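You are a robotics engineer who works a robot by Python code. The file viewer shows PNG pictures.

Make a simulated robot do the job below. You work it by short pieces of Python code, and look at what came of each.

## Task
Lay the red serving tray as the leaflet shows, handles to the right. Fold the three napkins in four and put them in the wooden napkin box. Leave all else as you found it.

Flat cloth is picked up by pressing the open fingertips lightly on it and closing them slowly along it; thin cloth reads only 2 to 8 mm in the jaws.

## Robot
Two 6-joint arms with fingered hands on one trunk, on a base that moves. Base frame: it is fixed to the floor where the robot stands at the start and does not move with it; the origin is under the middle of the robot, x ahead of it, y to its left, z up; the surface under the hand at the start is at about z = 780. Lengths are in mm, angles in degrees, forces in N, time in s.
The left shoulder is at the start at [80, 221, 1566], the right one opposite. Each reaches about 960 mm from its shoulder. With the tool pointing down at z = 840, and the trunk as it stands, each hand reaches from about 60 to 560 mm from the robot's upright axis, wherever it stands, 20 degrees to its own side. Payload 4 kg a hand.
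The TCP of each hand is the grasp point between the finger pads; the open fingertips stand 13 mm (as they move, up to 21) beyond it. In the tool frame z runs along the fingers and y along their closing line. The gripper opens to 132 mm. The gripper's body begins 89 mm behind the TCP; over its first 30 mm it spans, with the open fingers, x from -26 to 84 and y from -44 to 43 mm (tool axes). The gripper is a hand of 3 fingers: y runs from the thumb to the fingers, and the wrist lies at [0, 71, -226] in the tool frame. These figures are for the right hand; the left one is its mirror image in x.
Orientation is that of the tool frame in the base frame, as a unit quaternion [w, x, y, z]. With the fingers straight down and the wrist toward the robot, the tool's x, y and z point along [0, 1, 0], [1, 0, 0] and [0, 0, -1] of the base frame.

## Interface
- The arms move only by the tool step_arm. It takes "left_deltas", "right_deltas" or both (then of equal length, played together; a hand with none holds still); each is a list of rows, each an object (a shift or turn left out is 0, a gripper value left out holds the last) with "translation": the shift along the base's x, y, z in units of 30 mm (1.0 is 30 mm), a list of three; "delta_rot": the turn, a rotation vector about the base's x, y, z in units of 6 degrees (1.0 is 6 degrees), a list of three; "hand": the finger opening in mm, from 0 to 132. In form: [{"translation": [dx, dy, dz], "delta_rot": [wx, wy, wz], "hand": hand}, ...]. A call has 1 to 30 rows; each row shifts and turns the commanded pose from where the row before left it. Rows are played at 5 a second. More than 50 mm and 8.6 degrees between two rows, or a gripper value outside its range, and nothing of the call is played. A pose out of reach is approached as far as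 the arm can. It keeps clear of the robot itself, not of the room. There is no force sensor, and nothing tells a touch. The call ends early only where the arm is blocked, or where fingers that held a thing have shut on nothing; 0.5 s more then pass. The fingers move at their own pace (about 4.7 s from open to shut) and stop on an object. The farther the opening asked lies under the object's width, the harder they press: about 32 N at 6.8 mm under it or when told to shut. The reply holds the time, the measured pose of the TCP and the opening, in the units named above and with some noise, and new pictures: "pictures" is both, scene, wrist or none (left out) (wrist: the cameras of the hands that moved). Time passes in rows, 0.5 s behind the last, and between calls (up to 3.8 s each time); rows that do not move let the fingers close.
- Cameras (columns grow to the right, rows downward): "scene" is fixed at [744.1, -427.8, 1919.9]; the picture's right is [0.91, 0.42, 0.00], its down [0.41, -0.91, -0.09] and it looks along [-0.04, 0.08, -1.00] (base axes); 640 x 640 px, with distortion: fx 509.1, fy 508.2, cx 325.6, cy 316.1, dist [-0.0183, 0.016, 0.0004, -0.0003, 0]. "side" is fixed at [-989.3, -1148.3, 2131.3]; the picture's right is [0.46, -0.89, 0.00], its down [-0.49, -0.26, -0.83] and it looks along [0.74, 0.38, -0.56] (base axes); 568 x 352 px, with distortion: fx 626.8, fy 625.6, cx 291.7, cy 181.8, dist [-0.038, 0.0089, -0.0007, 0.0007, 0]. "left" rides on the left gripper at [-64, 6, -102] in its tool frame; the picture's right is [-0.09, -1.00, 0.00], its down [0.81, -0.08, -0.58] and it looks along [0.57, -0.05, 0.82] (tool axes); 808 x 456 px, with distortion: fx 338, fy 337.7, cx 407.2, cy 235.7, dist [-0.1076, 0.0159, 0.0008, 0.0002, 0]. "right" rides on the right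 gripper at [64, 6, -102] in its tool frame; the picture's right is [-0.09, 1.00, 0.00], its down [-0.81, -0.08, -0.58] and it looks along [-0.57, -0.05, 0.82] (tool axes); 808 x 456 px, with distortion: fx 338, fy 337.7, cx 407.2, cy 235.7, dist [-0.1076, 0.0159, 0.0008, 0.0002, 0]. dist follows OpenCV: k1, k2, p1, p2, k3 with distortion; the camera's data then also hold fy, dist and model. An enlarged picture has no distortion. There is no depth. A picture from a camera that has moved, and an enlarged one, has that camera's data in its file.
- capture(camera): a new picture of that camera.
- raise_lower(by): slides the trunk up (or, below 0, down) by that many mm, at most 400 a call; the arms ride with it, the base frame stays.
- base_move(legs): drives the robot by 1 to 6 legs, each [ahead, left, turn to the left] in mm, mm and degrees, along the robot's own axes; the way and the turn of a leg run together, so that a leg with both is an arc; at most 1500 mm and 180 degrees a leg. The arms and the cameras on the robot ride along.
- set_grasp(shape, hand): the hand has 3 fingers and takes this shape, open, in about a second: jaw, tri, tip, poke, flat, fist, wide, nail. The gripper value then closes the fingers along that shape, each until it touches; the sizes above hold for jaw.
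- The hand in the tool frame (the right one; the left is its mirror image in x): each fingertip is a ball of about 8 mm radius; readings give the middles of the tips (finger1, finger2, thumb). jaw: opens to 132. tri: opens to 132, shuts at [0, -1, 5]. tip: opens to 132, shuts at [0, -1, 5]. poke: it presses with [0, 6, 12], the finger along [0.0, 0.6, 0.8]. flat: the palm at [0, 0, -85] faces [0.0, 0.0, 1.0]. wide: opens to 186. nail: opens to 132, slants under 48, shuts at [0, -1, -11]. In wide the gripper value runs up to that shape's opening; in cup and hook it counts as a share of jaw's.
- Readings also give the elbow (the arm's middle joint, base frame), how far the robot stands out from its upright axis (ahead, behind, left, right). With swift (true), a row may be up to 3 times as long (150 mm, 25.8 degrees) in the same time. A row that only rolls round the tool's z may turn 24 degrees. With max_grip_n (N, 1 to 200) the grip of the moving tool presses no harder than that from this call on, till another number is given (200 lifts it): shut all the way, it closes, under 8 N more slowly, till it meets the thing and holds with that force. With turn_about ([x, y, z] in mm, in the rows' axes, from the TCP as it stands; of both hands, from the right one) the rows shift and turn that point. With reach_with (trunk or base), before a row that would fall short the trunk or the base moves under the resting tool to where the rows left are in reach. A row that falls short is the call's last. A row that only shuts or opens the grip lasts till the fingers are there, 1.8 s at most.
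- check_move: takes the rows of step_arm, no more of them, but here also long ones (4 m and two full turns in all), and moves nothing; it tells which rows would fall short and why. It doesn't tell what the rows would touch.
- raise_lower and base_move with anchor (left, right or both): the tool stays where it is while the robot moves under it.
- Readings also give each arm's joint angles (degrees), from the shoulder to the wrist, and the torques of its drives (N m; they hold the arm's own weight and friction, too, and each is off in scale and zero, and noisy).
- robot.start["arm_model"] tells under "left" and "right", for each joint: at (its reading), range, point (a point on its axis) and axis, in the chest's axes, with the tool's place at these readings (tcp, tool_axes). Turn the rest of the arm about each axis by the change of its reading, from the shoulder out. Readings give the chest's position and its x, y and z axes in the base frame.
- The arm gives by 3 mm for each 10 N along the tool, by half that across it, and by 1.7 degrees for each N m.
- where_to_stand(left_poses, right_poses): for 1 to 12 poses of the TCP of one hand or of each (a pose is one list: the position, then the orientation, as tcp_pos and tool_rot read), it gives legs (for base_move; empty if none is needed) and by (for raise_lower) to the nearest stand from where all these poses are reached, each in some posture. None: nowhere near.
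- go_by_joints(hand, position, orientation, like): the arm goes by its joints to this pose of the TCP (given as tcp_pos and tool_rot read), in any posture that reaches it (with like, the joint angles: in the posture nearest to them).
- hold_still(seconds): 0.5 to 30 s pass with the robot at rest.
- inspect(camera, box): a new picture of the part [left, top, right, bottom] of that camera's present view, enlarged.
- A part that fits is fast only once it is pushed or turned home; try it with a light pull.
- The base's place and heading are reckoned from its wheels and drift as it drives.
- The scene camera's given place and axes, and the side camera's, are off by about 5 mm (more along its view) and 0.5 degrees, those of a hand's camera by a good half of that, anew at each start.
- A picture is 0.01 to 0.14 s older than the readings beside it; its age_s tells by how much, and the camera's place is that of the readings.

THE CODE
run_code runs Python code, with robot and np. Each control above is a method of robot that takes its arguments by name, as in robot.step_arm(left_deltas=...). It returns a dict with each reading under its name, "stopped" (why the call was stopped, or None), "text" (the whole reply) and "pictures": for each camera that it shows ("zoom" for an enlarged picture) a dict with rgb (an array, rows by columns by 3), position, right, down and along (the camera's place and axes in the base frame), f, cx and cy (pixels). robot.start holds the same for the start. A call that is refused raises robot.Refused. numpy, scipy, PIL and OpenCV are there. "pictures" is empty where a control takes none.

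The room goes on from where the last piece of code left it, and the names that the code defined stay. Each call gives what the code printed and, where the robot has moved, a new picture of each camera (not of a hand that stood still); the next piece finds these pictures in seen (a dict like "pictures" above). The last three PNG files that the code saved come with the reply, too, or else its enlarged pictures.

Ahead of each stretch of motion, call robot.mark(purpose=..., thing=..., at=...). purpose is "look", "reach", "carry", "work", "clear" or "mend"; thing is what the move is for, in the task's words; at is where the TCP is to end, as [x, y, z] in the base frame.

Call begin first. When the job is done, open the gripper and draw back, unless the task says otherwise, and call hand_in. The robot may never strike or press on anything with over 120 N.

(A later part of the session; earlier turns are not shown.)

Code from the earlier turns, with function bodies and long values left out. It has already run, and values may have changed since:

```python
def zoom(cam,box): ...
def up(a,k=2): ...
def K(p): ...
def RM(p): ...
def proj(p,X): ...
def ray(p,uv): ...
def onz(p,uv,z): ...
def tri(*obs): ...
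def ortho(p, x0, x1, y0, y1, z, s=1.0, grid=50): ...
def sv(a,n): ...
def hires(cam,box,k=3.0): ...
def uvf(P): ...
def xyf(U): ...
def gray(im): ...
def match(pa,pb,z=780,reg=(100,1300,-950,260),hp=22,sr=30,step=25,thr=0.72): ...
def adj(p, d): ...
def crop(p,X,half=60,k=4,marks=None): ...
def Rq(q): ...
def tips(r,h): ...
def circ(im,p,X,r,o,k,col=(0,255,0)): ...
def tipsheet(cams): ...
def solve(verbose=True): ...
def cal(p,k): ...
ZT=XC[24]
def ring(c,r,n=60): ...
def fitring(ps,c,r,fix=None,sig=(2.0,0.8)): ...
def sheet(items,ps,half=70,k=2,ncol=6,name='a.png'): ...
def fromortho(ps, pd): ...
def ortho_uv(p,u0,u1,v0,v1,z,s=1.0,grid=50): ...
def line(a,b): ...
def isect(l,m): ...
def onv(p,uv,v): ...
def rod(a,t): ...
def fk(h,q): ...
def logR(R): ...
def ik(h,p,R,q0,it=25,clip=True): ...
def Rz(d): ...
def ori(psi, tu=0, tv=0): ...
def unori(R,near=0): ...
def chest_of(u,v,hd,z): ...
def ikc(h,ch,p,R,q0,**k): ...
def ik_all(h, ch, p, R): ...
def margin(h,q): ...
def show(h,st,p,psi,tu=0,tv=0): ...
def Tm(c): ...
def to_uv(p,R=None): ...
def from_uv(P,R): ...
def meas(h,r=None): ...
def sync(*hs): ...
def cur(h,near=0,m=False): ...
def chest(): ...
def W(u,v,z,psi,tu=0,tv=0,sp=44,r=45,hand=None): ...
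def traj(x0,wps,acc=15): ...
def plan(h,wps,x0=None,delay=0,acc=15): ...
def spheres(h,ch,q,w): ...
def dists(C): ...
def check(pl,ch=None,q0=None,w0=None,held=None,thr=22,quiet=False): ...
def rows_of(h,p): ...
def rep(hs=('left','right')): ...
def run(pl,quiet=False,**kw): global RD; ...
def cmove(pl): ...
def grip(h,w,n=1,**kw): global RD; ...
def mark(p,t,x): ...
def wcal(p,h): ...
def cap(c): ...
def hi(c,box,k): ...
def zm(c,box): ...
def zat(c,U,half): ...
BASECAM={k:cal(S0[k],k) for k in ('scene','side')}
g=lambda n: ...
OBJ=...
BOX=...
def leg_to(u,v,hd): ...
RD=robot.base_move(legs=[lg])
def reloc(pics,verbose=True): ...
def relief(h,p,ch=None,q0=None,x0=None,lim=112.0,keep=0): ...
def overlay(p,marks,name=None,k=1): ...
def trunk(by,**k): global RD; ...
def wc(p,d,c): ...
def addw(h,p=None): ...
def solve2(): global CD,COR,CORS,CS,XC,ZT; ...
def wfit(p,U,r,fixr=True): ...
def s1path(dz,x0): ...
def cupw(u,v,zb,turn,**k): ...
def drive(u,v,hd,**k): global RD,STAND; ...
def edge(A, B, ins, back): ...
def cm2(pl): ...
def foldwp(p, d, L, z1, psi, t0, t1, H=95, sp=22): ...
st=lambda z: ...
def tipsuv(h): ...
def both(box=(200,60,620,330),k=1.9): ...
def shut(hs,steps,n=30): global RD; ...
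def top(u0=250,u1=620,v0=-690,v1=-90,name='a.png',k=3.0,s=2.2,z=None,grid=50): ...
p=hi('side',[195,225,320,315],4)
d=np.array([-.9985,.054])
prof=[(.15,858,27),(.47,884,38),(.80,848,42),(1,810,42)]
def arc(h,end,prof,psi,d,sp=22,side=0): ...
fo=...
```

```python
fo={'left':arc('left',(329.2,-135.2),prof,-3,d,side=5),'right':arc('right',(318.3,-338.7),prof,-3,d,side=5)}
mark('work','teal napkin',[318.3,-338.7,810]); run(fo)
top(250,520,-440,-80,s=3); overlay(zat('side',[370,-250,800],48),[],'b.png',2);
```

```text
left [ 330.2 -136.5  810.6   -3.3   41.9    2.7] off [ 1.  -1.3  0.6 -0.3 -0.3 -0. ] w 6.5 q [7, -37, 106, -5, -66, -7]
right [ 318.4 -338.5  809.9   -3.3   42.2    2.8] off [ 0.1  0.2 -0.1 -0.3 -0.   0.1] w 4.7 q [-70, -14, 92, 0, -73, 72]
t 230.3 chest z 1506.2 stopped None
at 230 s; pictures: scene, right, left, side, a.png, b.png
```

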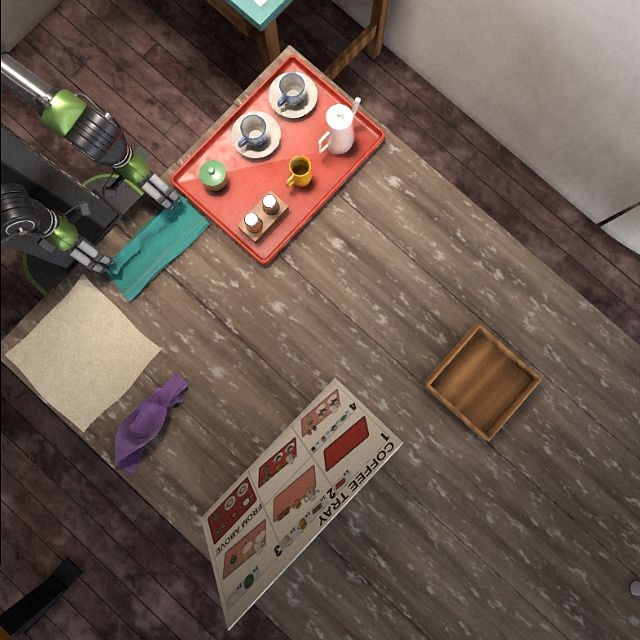

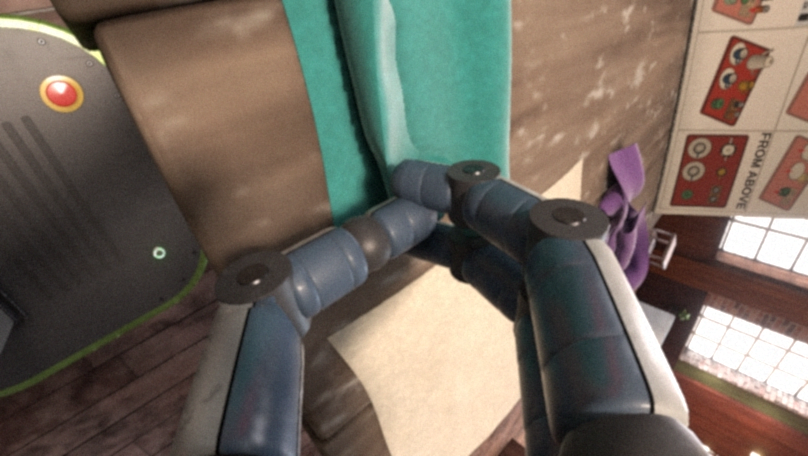

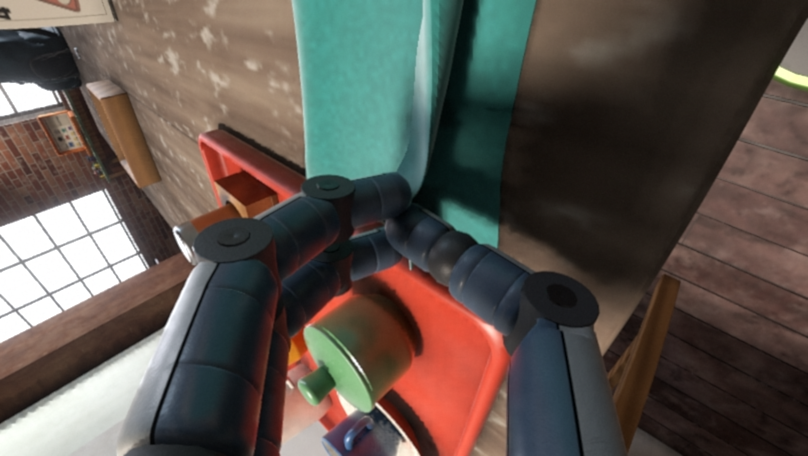

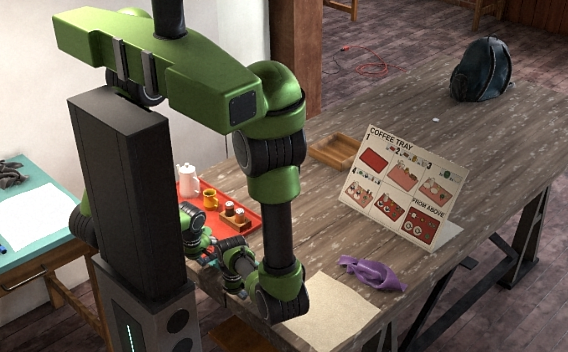

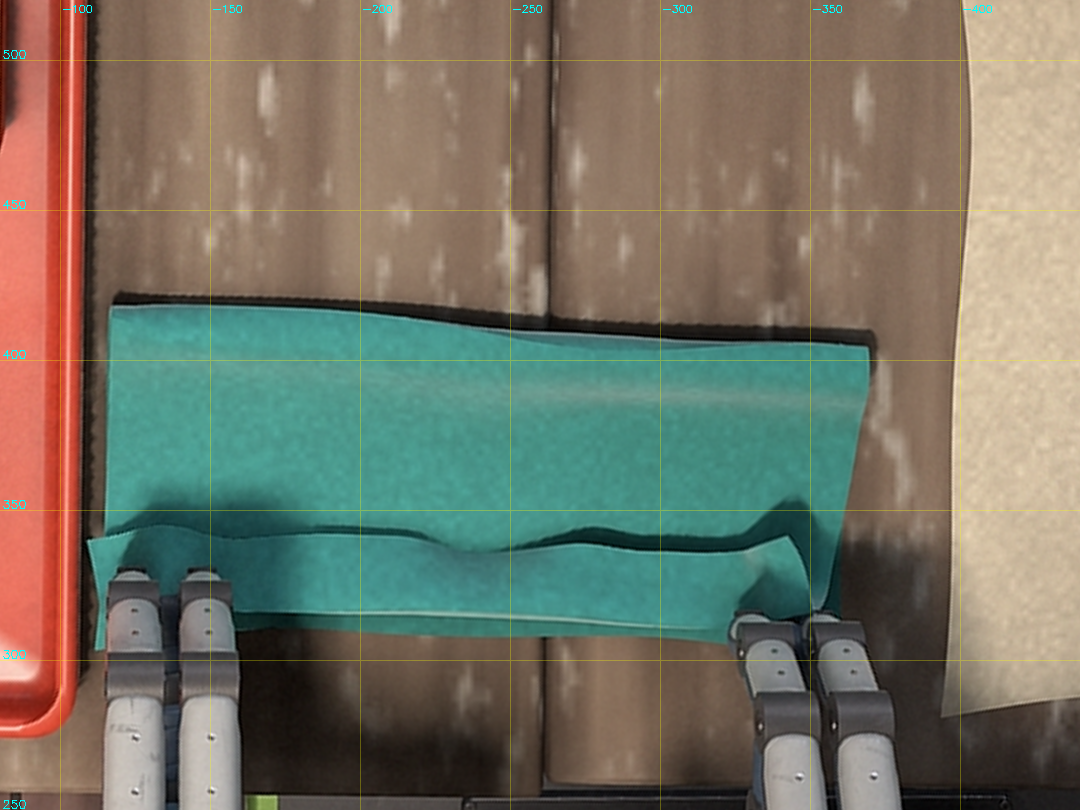

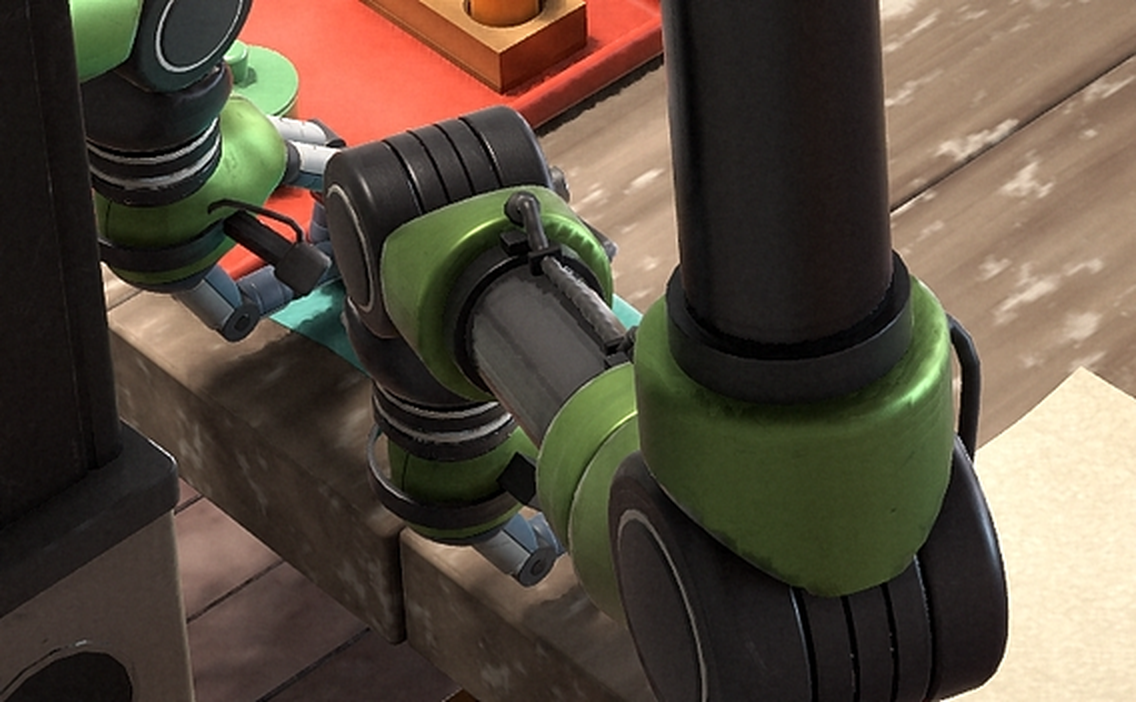

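```python
rep()
import inspect as _i
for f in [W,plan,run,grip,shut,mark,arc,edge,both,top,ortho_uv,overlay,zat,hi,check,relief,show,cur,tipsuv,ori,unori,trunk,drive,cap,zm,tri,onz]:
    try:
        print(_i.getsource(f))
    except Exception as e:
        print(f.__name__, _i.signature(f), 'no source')
```

```text
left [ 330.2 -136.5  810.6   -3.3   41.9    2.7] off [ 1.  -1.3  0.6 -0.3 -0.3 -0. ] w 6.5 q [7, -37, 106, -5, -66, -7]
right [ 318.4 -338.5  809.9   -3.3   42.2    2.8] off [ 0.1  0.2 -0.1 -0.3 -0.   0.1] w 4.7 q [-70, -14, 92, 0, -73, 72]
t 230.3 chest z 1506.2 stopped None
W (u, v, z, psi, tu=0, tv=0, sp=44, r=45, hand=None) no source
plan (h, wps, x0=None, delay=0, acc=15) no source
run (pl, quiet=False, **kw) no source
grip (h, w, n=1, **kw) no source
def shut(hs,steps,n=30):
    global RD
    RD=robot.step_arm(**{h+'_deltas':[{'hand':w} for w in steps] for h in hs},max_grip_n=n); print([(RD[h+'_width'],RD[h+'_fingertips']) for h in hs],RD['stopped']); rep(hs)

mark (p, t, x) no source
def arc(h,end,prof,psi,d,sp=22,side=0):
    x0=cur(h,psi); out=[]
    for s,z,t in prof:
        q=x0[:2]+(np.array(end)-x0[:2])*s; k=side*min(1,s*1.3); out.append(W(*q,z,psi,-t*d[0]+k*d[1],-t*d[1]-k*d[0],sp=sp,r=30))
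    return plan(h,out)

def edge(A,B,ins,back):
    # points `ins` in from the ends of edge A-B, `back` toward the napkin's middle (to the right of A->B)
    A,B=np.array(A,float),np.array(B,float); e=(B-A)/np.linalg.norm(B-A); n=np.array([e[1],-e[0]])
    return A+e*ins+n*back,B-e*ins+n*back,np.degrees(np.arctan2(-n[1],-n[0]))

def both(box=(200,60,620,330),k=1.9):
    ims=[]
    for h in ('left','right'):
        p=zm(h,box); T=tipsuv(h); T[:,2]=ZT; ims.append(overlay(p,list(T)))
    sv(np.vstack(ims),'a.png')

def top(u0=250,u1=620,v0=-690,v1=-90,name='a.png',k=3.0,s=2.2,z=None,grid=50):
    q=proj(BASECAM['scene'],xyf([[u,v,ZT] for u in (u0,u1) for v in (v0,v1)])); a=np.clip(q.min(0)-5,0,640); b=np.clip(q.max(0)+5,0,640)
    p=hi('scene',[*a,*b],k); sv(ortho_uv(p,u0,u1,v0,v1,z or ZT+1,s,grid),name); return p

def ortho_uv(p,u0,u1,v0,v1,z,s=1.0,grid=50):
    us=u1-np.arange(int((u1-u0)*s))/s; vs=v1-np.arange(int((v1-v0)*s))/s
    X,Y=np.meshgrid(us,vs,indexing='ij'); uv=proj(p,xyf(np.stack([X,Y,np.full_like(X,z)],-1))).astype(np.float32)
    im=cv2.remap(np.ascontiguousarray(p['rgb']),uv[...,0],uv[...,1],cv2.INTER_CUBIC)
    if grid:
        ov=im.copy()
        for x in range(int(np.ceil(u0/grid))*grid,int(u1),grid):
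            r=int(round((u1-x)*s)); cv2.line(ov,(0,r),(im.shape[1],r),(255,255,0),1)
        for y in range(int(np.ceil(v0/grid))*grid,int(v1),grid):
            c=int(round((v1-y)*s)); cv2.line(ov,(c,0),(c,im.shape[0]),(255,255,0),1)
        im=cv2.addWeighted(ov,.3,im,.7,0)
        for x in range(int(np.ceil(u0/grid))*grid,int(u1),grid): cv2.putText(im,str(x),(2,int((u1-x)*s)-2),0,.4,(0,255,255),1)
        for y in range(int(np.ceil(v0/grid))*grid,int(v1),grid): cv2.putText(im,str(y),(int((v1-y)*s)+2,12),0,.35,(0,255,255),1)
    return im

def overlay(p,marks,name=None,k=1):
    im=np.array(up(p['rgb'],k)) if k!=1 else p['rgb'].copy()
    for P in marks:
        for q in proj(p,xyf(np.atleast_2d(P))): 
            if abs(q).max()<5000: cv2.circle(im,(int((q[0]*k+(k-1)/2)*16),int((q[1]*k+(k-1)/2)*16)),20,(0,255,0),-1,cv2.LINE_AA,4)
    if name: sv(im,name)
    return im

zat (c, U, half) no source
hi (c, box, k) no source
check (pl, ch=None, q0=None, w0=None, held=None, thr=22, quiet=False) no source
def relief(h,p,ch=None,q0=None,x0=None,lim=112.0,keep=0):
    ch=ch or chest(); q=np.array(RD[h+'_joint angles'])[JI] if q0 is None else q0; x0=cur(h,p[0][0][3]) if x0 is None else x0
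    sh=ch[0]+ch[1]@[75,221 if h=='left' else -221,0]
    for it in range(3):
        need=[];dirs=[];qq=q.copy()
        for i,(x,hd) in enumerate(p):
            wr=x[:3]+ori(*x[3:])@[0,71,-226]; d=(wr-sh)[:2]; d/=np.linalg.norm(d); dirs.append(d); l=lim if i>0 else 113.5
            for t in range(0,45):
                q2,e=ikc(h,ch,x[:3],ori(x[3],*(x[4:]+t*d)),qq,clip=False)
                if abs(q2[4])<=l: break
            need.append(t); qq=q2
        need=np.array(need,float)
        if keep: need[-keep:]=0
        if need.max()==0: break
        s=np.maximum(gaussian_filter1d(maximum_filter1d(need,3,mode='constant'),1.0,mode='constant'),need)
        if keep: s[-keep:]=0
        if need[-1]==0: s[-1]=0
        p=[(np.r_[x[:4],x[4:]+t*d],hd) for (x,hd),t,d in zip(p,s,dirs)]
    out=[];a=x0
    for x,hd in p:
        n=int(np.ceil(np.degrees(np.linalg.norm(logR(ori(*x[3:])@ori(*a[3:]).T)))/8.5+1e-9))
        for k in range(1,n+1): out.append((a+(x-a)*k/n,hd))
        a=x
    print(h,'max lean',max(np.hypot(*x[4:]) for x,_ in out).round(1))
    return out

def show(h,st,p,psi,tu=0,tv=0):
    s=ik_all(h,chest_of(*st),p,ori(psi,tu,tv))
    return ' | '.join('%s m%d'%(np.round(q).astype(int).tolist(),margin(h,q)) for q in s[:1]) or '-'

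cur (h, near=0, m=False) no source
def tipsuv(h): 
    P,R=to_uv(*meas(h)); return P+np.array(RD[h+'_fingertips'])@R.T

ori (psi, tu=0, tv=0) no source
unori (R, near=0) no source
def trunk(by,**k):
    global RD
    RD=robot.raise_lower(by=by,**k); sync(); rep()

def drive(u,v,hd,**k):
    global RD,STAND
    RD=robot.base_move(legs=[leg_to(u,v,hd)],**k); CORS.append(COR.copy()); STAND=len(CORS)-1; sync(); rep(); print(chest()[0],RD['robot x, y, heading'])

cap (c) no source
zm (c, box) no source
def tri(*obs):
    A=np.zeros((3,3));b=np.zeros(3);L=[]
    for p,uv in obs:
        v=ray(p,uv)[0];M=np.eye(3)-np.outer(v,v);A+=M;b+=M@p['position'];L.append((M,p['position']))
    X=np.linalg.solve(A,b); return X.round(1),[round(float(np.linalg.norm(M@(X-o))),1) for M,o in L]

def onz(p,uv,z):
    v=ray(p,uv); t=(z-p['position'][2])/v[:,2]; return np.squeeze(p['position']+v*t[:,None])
at 230 s; pictures: none, as the robot has not moved
```

```python
both(); top(name='b.png'); p=zat('side',(380,-260,790),45); sv(p['rgb'],'c.png'); print(RD['left_fingertips'],RD['right_fingertips'],tipsuv('left'),tipsuv('right'))
```

```text
[[-11.5, 5.1, 1.0], [12.3, 5.5, 1.3], [-0.1, -4.5, -0.2]] [[11.8, 1.2, 0.9], [-11.9, 1.7, 0.9], [-0.2, 0.7, -2.8]] [[ 334.4 -148.3  812.3]
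 [ 335.5 -124.6  814.3]
 [ 326.7 -136.3  807.8]] [[ 320.2 -326.8  811. ]
 [ 320.  -350.5  809.4]
 [ 317.1 -338.9  812.4]]
at 230 s; pictures: a.png, b.png, c.png
```

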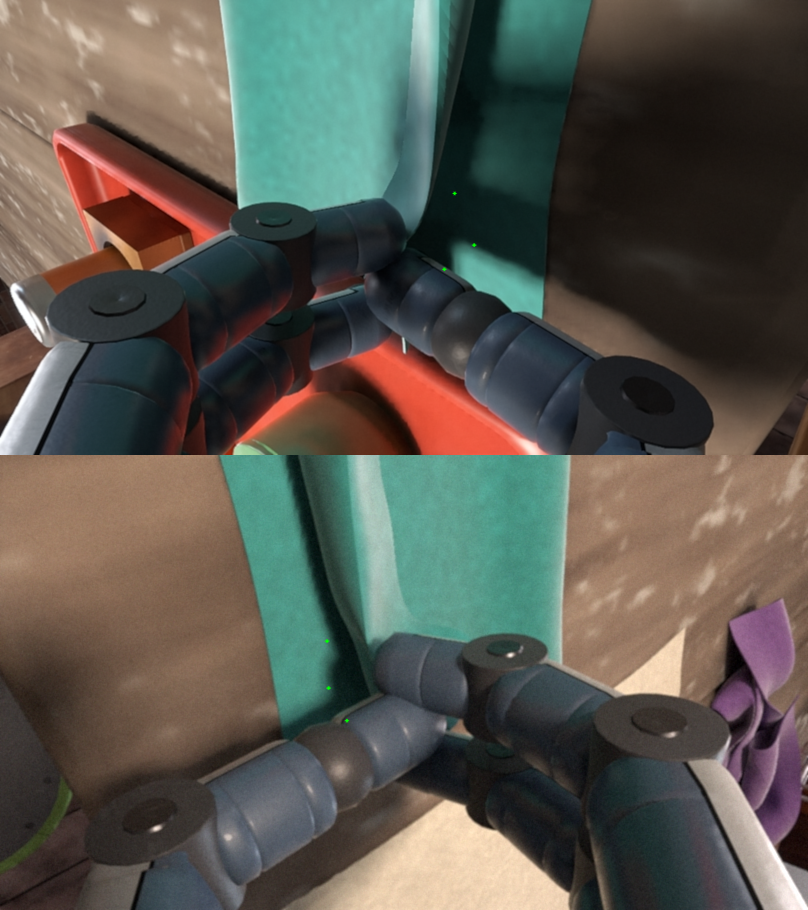

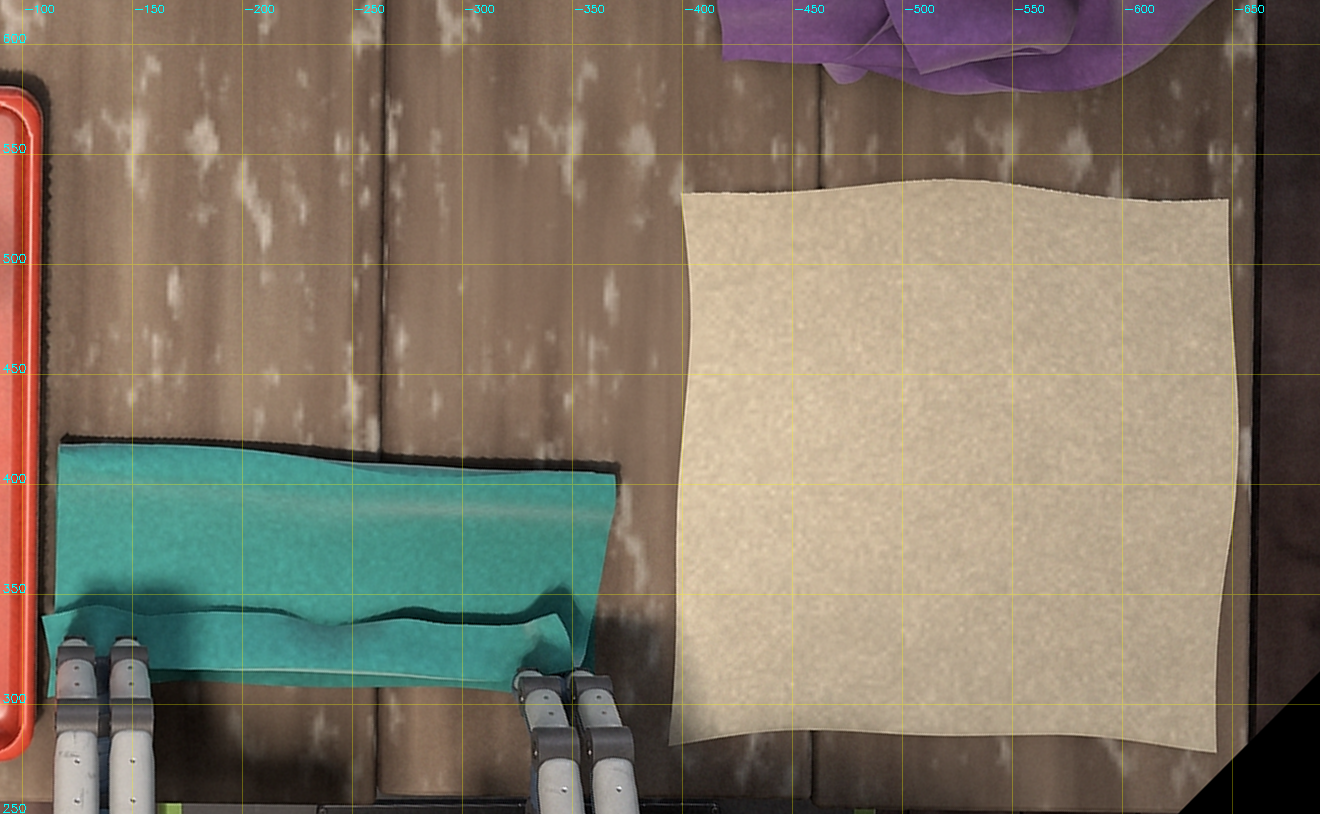

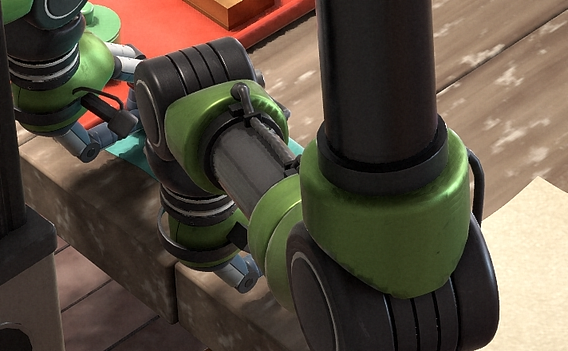

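```python
xl=cur('left',-3.3); xr=cur('right',-3.3); print(xl,xr)
mark('clear','teal napkin',(xr[0]-8,xr[1],850))
shut(['left','right'],[14,24,26])
pl={h:plan(h,[W(x[0]-6,x[1],845,-3.3,36,2.7,sp=20,hand=28)]) for h,x in (('left',xl),('right',xr))}
check(pl); run(pl)
both(); top(name='b.png')
```

```text
[ 329.2 -135.2  810.    -3.    42.2    2.7] [ 318.3 -338.7  810.    -3.    42.2    2.7]
[(24.2, [[-11.9, 21.0, 5.0], [11.8, 20.6, 4.9], [0.2, -22.5, 5.3]]), (23.9, [[11.7, 20.6, 6.0], [-12.1, 20.3, 4.4], [-0.1, -21.7, 5.6]])] None
left [ 330.3 -136.5  810.6   -3.3   41.9    2.7] off [ 1.1 -1.3  0.6 -0.3 -0.3 -0. ] w 24.2 q [7, -37, 106, -5, -66, -7]
right [ 318.4 -338.5  810.    -3.4   42.1    2.8] off [ 0.1  0.2  0.  -0.4 -0.1  0. ] w 23.9 q [-70, -14, 92, 0, -73, 72]
t 231.9 chest z 1506.2 stopped None
left rows 4 ik err 0.0 margin 29 @1 [7, -37, 110, -5, -74, -7] max step 6 end [6, -37, 114, -5, -80, -7]
right rows 4 ik err 0.0 margin 32 @3 [-65, -15, 100, 6, -83, 67] max step 4 end [-65, -15, 100, 6, -83, 67]
  near: {'l:table': (8, 'tip', 0), 'l:rimN': (16, 'fing', 0), 'l:rimR': (16, 'fing', 0), 'r:table': (8, 'tip', 0)} arms (33, 'cam', 'cam', 3)
left [ 324.2 -136.6  845.7   -3.5   36.2    2.6] off [ 1.  -1.4  0.7 -0.2  0.2 -0.1] w 26.0 q [6, -38, 114, -5, -80, -7]
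right [ 312.4 -339.   844.7   -3.4   35.9    2.5] off [ 0.1 -0.3 -0.3 -0.1 -0.1 -0.2] w 26.4 q [-66, -15, 100, 6, -83, 68]
t 233.1 chest z 1506.1 stopped None
at 233 s; pictures: scene, right, left, side, a.png, b.png
```

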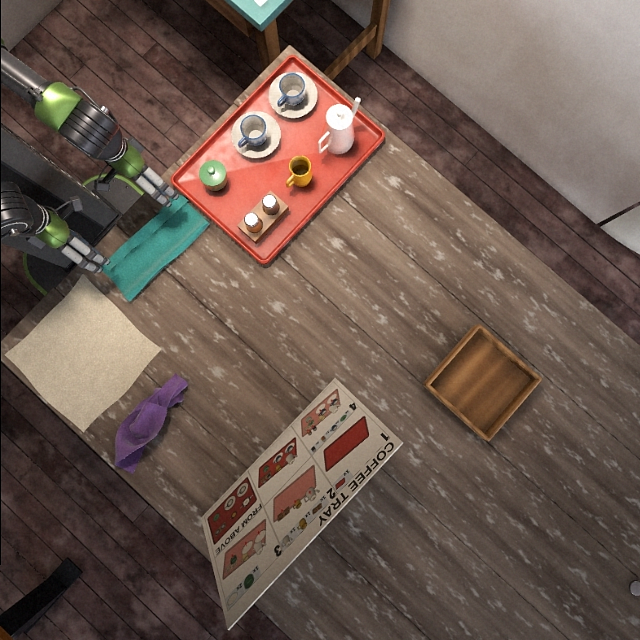

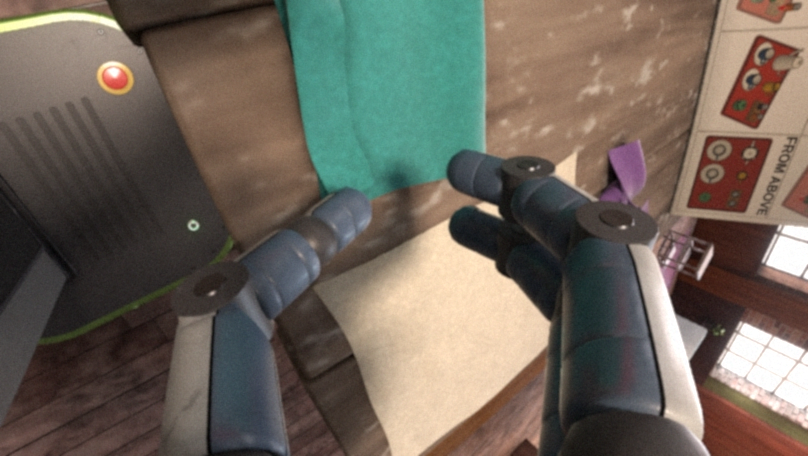

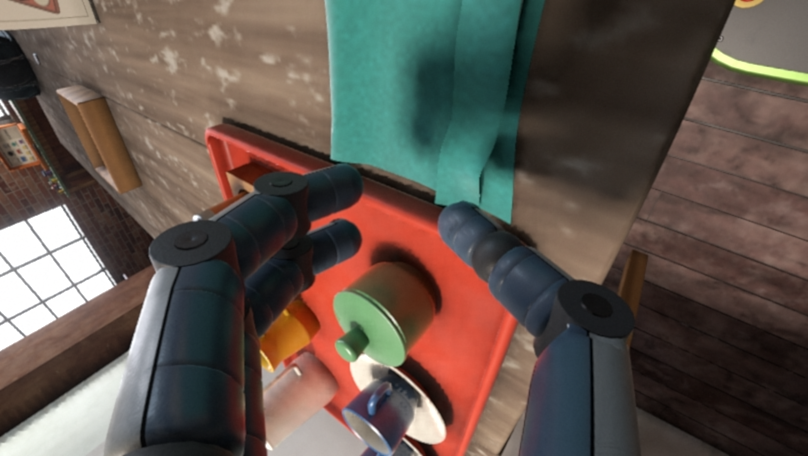

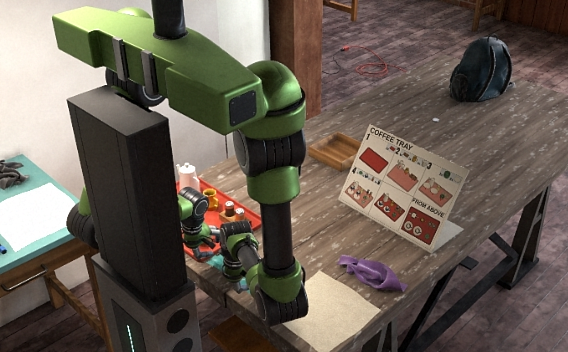

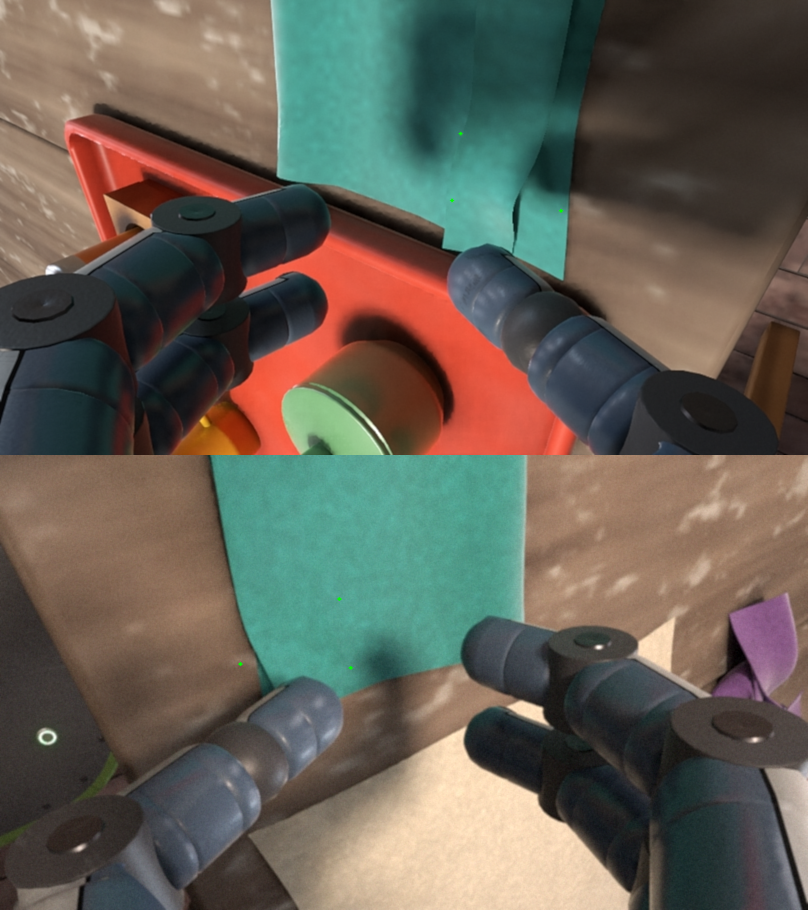

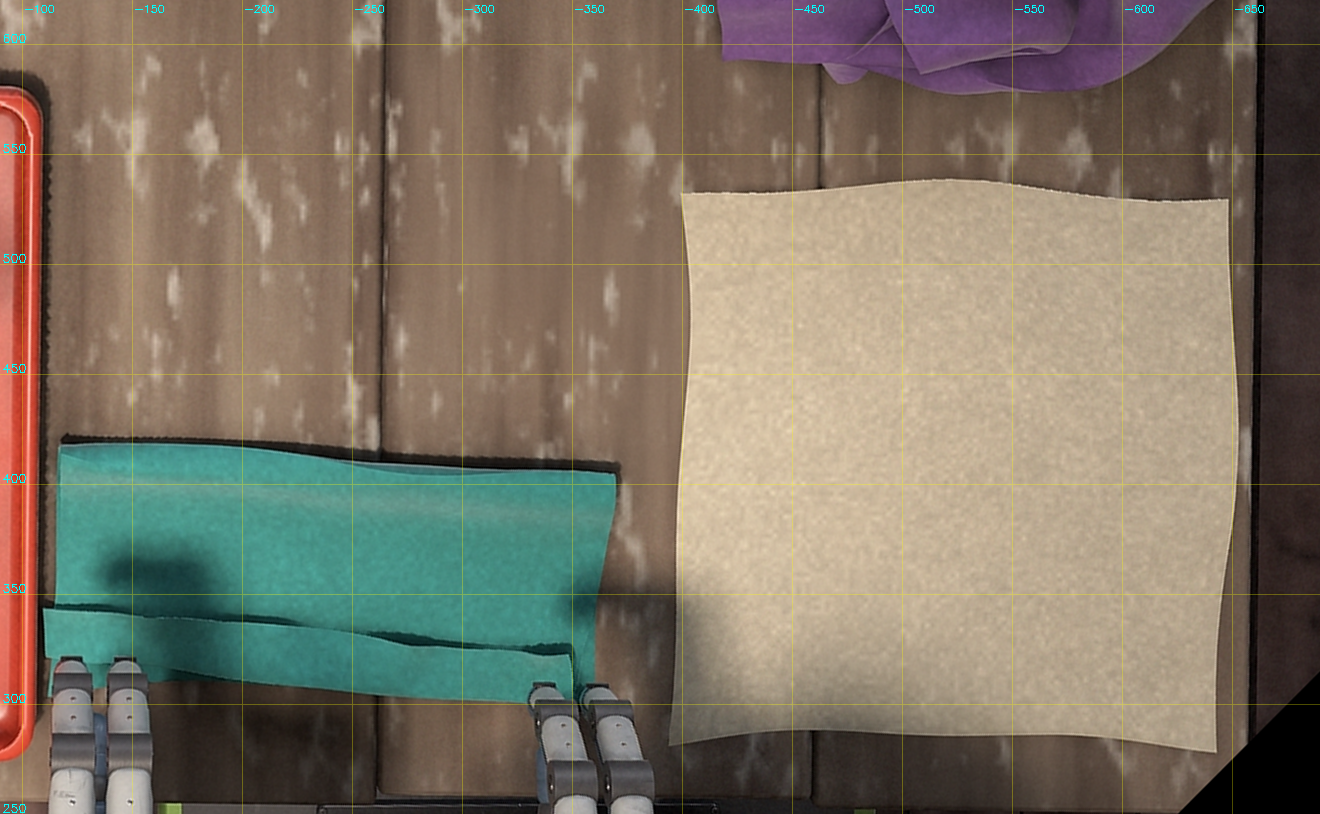

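```python
pL=zm('left',(400,150,535,226)); pL2=zm('left',(300,120,435,196)); pS=zat('scene',(360,-125,788),70)
sv(np.vstack([pL['rgb'],pL2['rgb']]),'a.png'); sv(pS['rgb'],'b.png')
pR=zm('right',(285,130,420,206)); sv(pR['rgb'],'c.png'); print(pS['rgb'].shape,tipsuv('left'),tipsuv('right'))
```

```text
(640, 640, 3) [[ 344.7 -149.3  852.7]
 [ 345.6 -126.   854.3]
 [ 308.3 -134.4  828. ]] [[ 334.3 -328.8  853. ]
 [ 332.5 -352.5  852.2]
 [ 296.6 -337.   827.1]]
at 233 s; pictures: a.png, b.png, c.png
```

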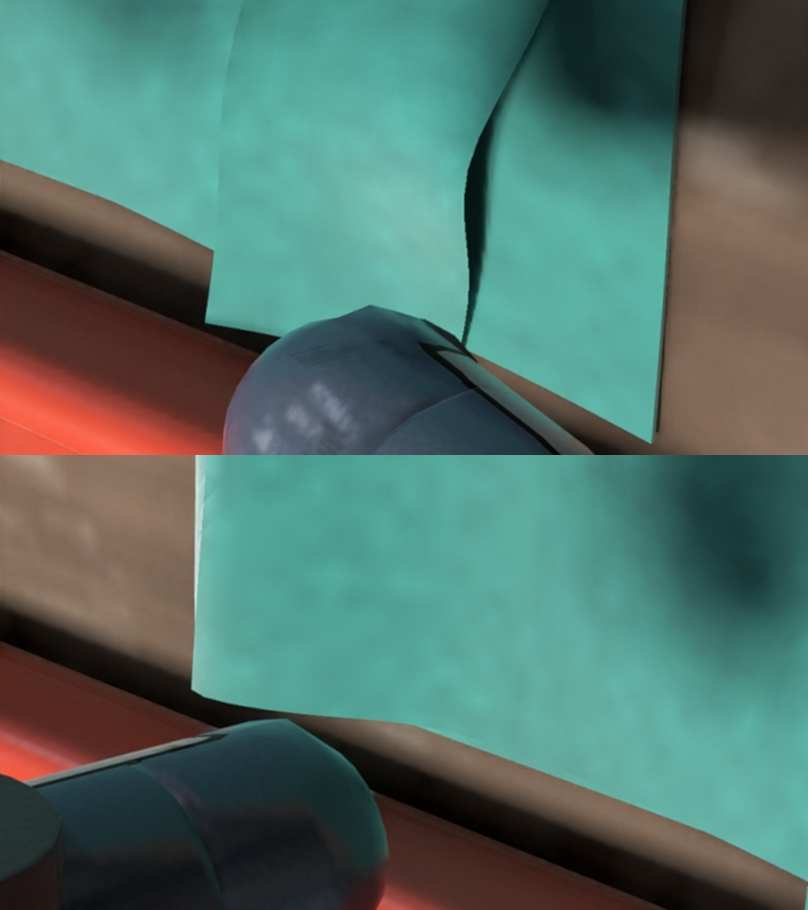

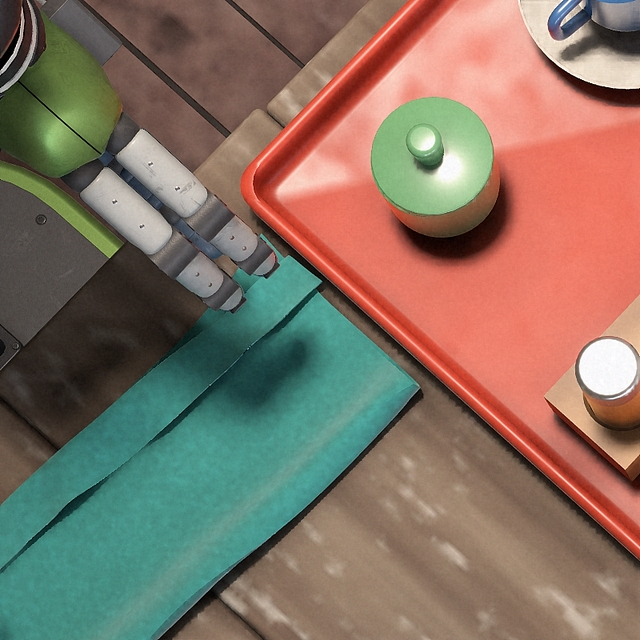

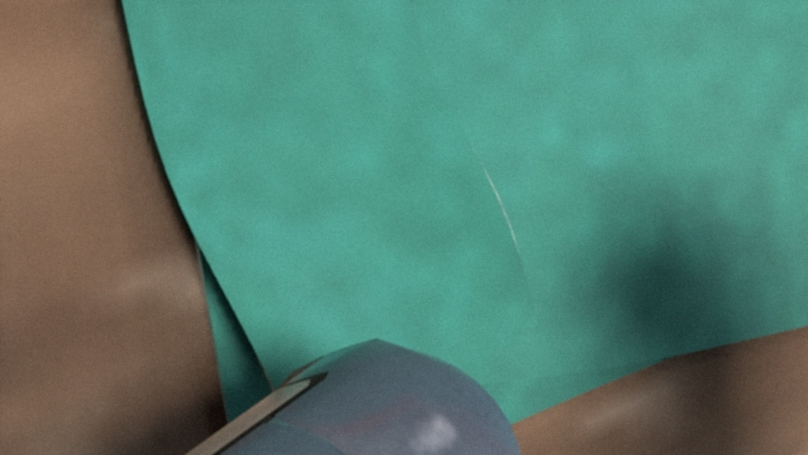

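```python
def T2(*o):
    X,e=tri(*o); return uvf(X).round(1),e
print('hem corner',T2((pL,(206,322)),(pS,(322,286))))
print('bottom corner',T2((pL,(652,443)),(pS,(261,234))))
print('fold corner',T2((pL2,(192,234)),(pS,(420,388))))
print('crease end',T2((pL,(463,350)),(pS,(287,255))))
print(uvf(pL['position']),uvf(pR['position']))
for z in (783,786,789,792):
    print(z,[uvf(onz(pL2,q,z)).round(1) for q in [(192,234),(205,242),(415,270),(708,377)]],[uvf(onz(pL,q,z)).round(1) for q in [(113,202),(213,250)]])
pS2=zat('scene',(350,-125,788),25); sv(pS2['rgb'],'a.png')
pS3=zat('scene',(330,-340,788),35); sv(pS3['rgb'],'b.png')
pD=zat('side',(350,-260,788),20); sv(pD['rgb'],'c.png')
```

```text
hem corner (array([ 345.9, -110.4,  785.6]), [1.4, 1.4])
bottom corner (array([ 302.9, -111.5,  781.4]), [0.5, 0.5])
fold corner (array([ 421.5, -117.2,  791.7]), [0.6, 0.6])
crease end (array([ 320.9, -111.9,  780.6]), [0.9, 0.9])
[ 264.4 -208.2  925.2] [ 256.8 -281.5  938.3]
783 [array([ 431.6, -110.6,  783. ]), array([ 429.5, -110.2,  783. ]), array([ 396.5, -116.4,  783. ]), array([ 358.4, -116.4,  783. ])] [array([ 358.4, -116.3,  783. ]), array([ 346.8, -115.1,  783. ])]
786 [array([ 428.1, -112.6,  786. ]), array([ 426. , -112.2,  786. ]), array([ 393.7, -118.4,  786. ]), array([ 356.4, -118.4,  786. ])] [array([ 356.4, -118.2,  786. ]), array([ 345.1, -117.1,  786. ])]
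789 [array([ 424.6, -114.7,  789. ]), array([ 422.6, -114.3,  789. ]), array([ 390.9, -120.3,  789. ]), array([ 354.4, -120.3,  789. ])] [array([ 354.4, -120.2,  789. ]), array([ 343.3, -119. ,  789. ])]
792 [array([ 421. , -116.7,  792. ]), array([ 419.1, -116.4,  792. ]), array([ 388.2, -122.3,  792. ]), array([ 352.4, -122.3,  792. ])] [array([ 352.4, -122.1,  792. ]), array([ 341.6, -121. ,  792. ])]
at 233 s; pictures: a.png, b.png, c.png
```

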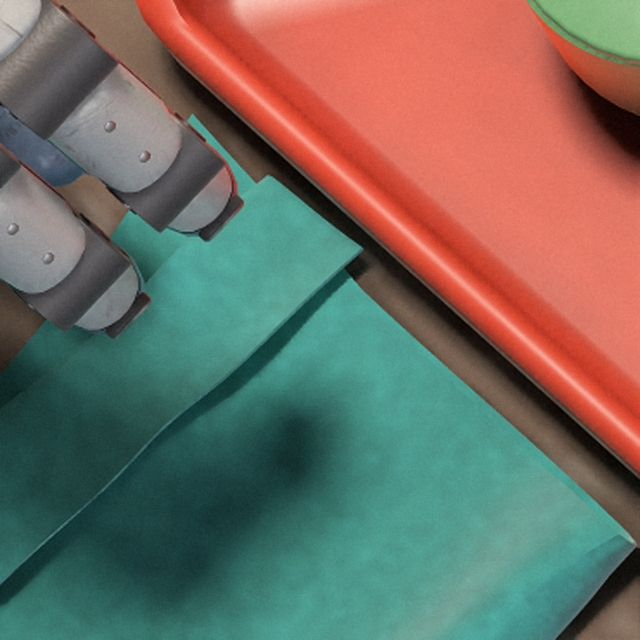

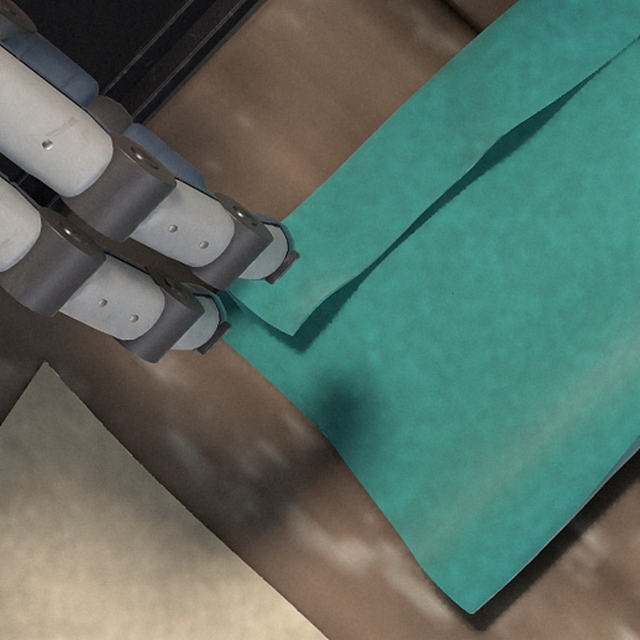

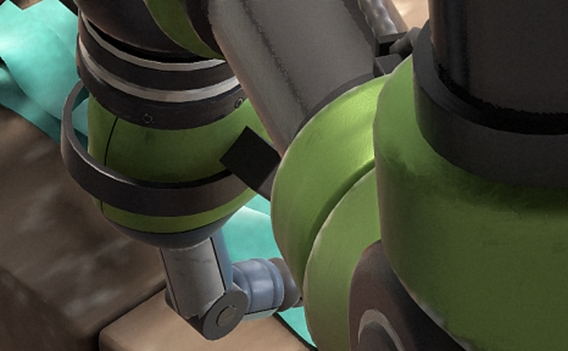

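```python
for z in (1506,1550,1585):
  for tu in (-2,4,10,16):
    print(z,tu,'L',show('left',(48,-386,0,z),(333,-140,797),-3.3,tu,2.7),'R',show('right',(48,-386,0,z),(318,-330,797),-3.3,tu,2.7))
print(OBJ.keys() if hasattr(OBJ,'keys') else OBJ)
print(BOX.keys() if hasattr(BOX,'keys') else BOX)
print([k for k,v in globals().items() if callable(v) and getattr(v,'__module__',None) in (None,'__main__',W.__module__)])
```

```text
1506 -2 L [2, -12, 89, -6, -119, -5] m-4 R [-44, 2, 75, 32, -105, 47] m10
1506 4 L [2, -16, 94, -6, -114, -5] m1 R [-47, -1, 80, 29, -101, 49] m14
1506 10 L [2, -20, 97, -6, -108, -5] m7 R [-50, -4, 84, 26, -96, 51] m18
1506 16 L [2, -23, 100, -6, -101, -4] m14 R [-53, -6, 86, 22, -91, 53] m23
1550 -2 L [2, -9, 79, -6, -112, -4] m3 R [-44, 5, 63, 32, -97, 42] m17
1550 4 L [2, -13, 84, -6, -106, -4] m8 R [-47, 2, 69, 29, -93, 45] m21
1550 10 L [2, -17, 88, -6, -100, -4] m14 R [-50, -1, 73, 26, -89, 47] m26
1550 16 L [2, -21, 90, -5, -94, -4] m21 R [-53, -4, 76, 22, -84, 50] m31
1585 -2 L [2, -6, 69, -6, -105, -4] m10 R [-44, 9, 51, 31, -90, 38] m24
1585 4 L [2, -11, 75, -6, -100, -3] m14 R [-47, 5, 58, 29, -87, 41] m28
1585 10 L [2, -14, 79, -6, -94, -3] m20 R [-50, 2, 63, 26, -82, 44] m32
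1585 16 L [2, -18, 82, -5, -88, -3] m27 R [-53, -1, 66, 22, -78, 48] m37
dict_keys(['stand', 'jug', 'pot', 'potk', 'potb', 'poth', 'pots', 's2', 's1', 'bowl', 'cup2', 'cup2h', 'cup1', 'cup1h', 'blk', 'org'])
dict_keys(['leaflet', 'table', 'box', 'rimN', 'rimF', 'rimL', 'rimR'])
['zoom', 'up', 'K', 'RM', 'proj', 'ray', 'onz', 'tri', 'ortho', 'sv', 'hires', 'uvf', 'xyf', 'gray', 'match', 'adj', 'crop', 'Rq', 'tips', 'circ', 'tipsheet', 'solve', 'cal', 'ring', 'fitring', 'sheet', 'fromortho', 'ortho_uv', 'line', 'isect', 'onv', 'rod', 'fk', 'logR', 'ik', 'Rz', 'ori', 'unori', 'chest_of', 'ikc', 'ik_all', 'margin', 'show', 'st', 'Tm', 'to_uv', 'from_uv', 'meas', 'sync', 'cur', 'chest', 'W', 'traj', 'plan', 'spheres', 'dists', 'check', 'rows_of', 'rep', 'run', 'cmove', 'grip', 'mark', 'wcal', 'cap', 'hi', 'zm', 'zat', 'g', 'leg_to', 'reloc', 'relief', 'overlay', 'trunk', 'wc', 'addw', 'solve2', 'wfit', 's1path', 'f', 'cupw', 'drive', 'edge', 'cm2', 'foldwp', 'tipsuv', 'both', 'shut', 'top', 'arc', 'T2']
at 233 s; pictures: none, as the robot has not moved
```

```python
HE={'left':(342,-136),'right':(328,-328)}; PS=-4.3
def ballW(h,s,hh,tu=-3,w=36,sp=20,hand=None,r=4):
    R=ori(PS,tu,0); d=np.array([np.cos(np.radians(PS)),np.sin(np.radians(PS))])
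    B=np.r_[np.array(HE[h])-s*d,792.3+hh]; P=B-R@[0,w/2+8.5,5]
    return W(*P,PS,tu,0,sp=sp,r=r,hand=hand)
mark('mend','teal napkin',(315,-328,800))
trunk(55,anchor='both')
pl={h:plan(h,[ballW(h,-14,14,sp=22,hand=36,r=15),ballW(h,-13,3,sp=6)]) for h in HE}
check(pl); print(cm2(pl)); run(pl)
for h in HE: print(tipsuv(h))
both((250,100,560,275))
```

```text
left [ 324.4 -136.8  844.9   -3.5   36.2    2.6] off [0. 0. 0. 0. 0. 0.] w 26.0 q [6, -34, 103, -5, -72, -6]
right [ 313.2 -338.7  844.5   -3.4   35.9    2.5] off [0. 0. 0. 0. 0. 0.] w 26.4 q [-66, -13, 89, 6, -74, 67]
t 234.5 chest z 1560.3 stopped None
left rows 13 ik err 0.0 margin 3 @10 [4, -9, 79, -7, -112, -9] max step 5 end [4, -8, 76, -7, -111, -9]
right rows 13 ik err 0.0 margin 17 @10 [-45, 6, 62, 31, -98, 46] max step 4 end [-45, 8, 58, 31, -97, 44]
  near: {'l:table': (5, 'tip', 12), 'l:rimN': (21, 'tip', 12), 'l:rimR': (10, 'tip', 12), 'r:table': (5, 'tip', 12)} arms (21, 'cam', 'cam', 12)
every row is in reach
left fingertips at the last pose, as now bent (base frame): [[291.0, -243.0, 796.0], [300.0, -221.0, 795.0], [254.0, -216.0, 799.0]]
right fingertips at the last pose, as now bent (base frame): [[230.0, -401.0, 795.0], [222.0, -423.0, 796.0], [184.0, -396.0, 798.0]]
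None
left [ 329.1 -134.3  802.1   -4.2   -3.3    0.3] off [ 0.3  0.7  0.4  0.1 -0.3  0.3] w 33.5 q [5, -8, 77, -7, -111, -9]
right [ 315.  -326.9  801.9   -4.2   -2.8    0.2] off [0.2 0.1 0.2 0.1 0.2 0.2] w 33.8 q [-45, 7, 60, 32, -97, 45]
t 237.6 chest z 1560.1 stopped None
[[ 353.2 -148.7  794.1]
 [ 355.7 -124.1  794.6]
 [ 302.4 -132.5  798.4]]
[[ 342.  -317.9  794.3]
 [ 340.6 -341.1  795.8]
 [ 287.5 -324.9  798.2]]
at 238 s; pictures: scene, right, left, side, a.png
```

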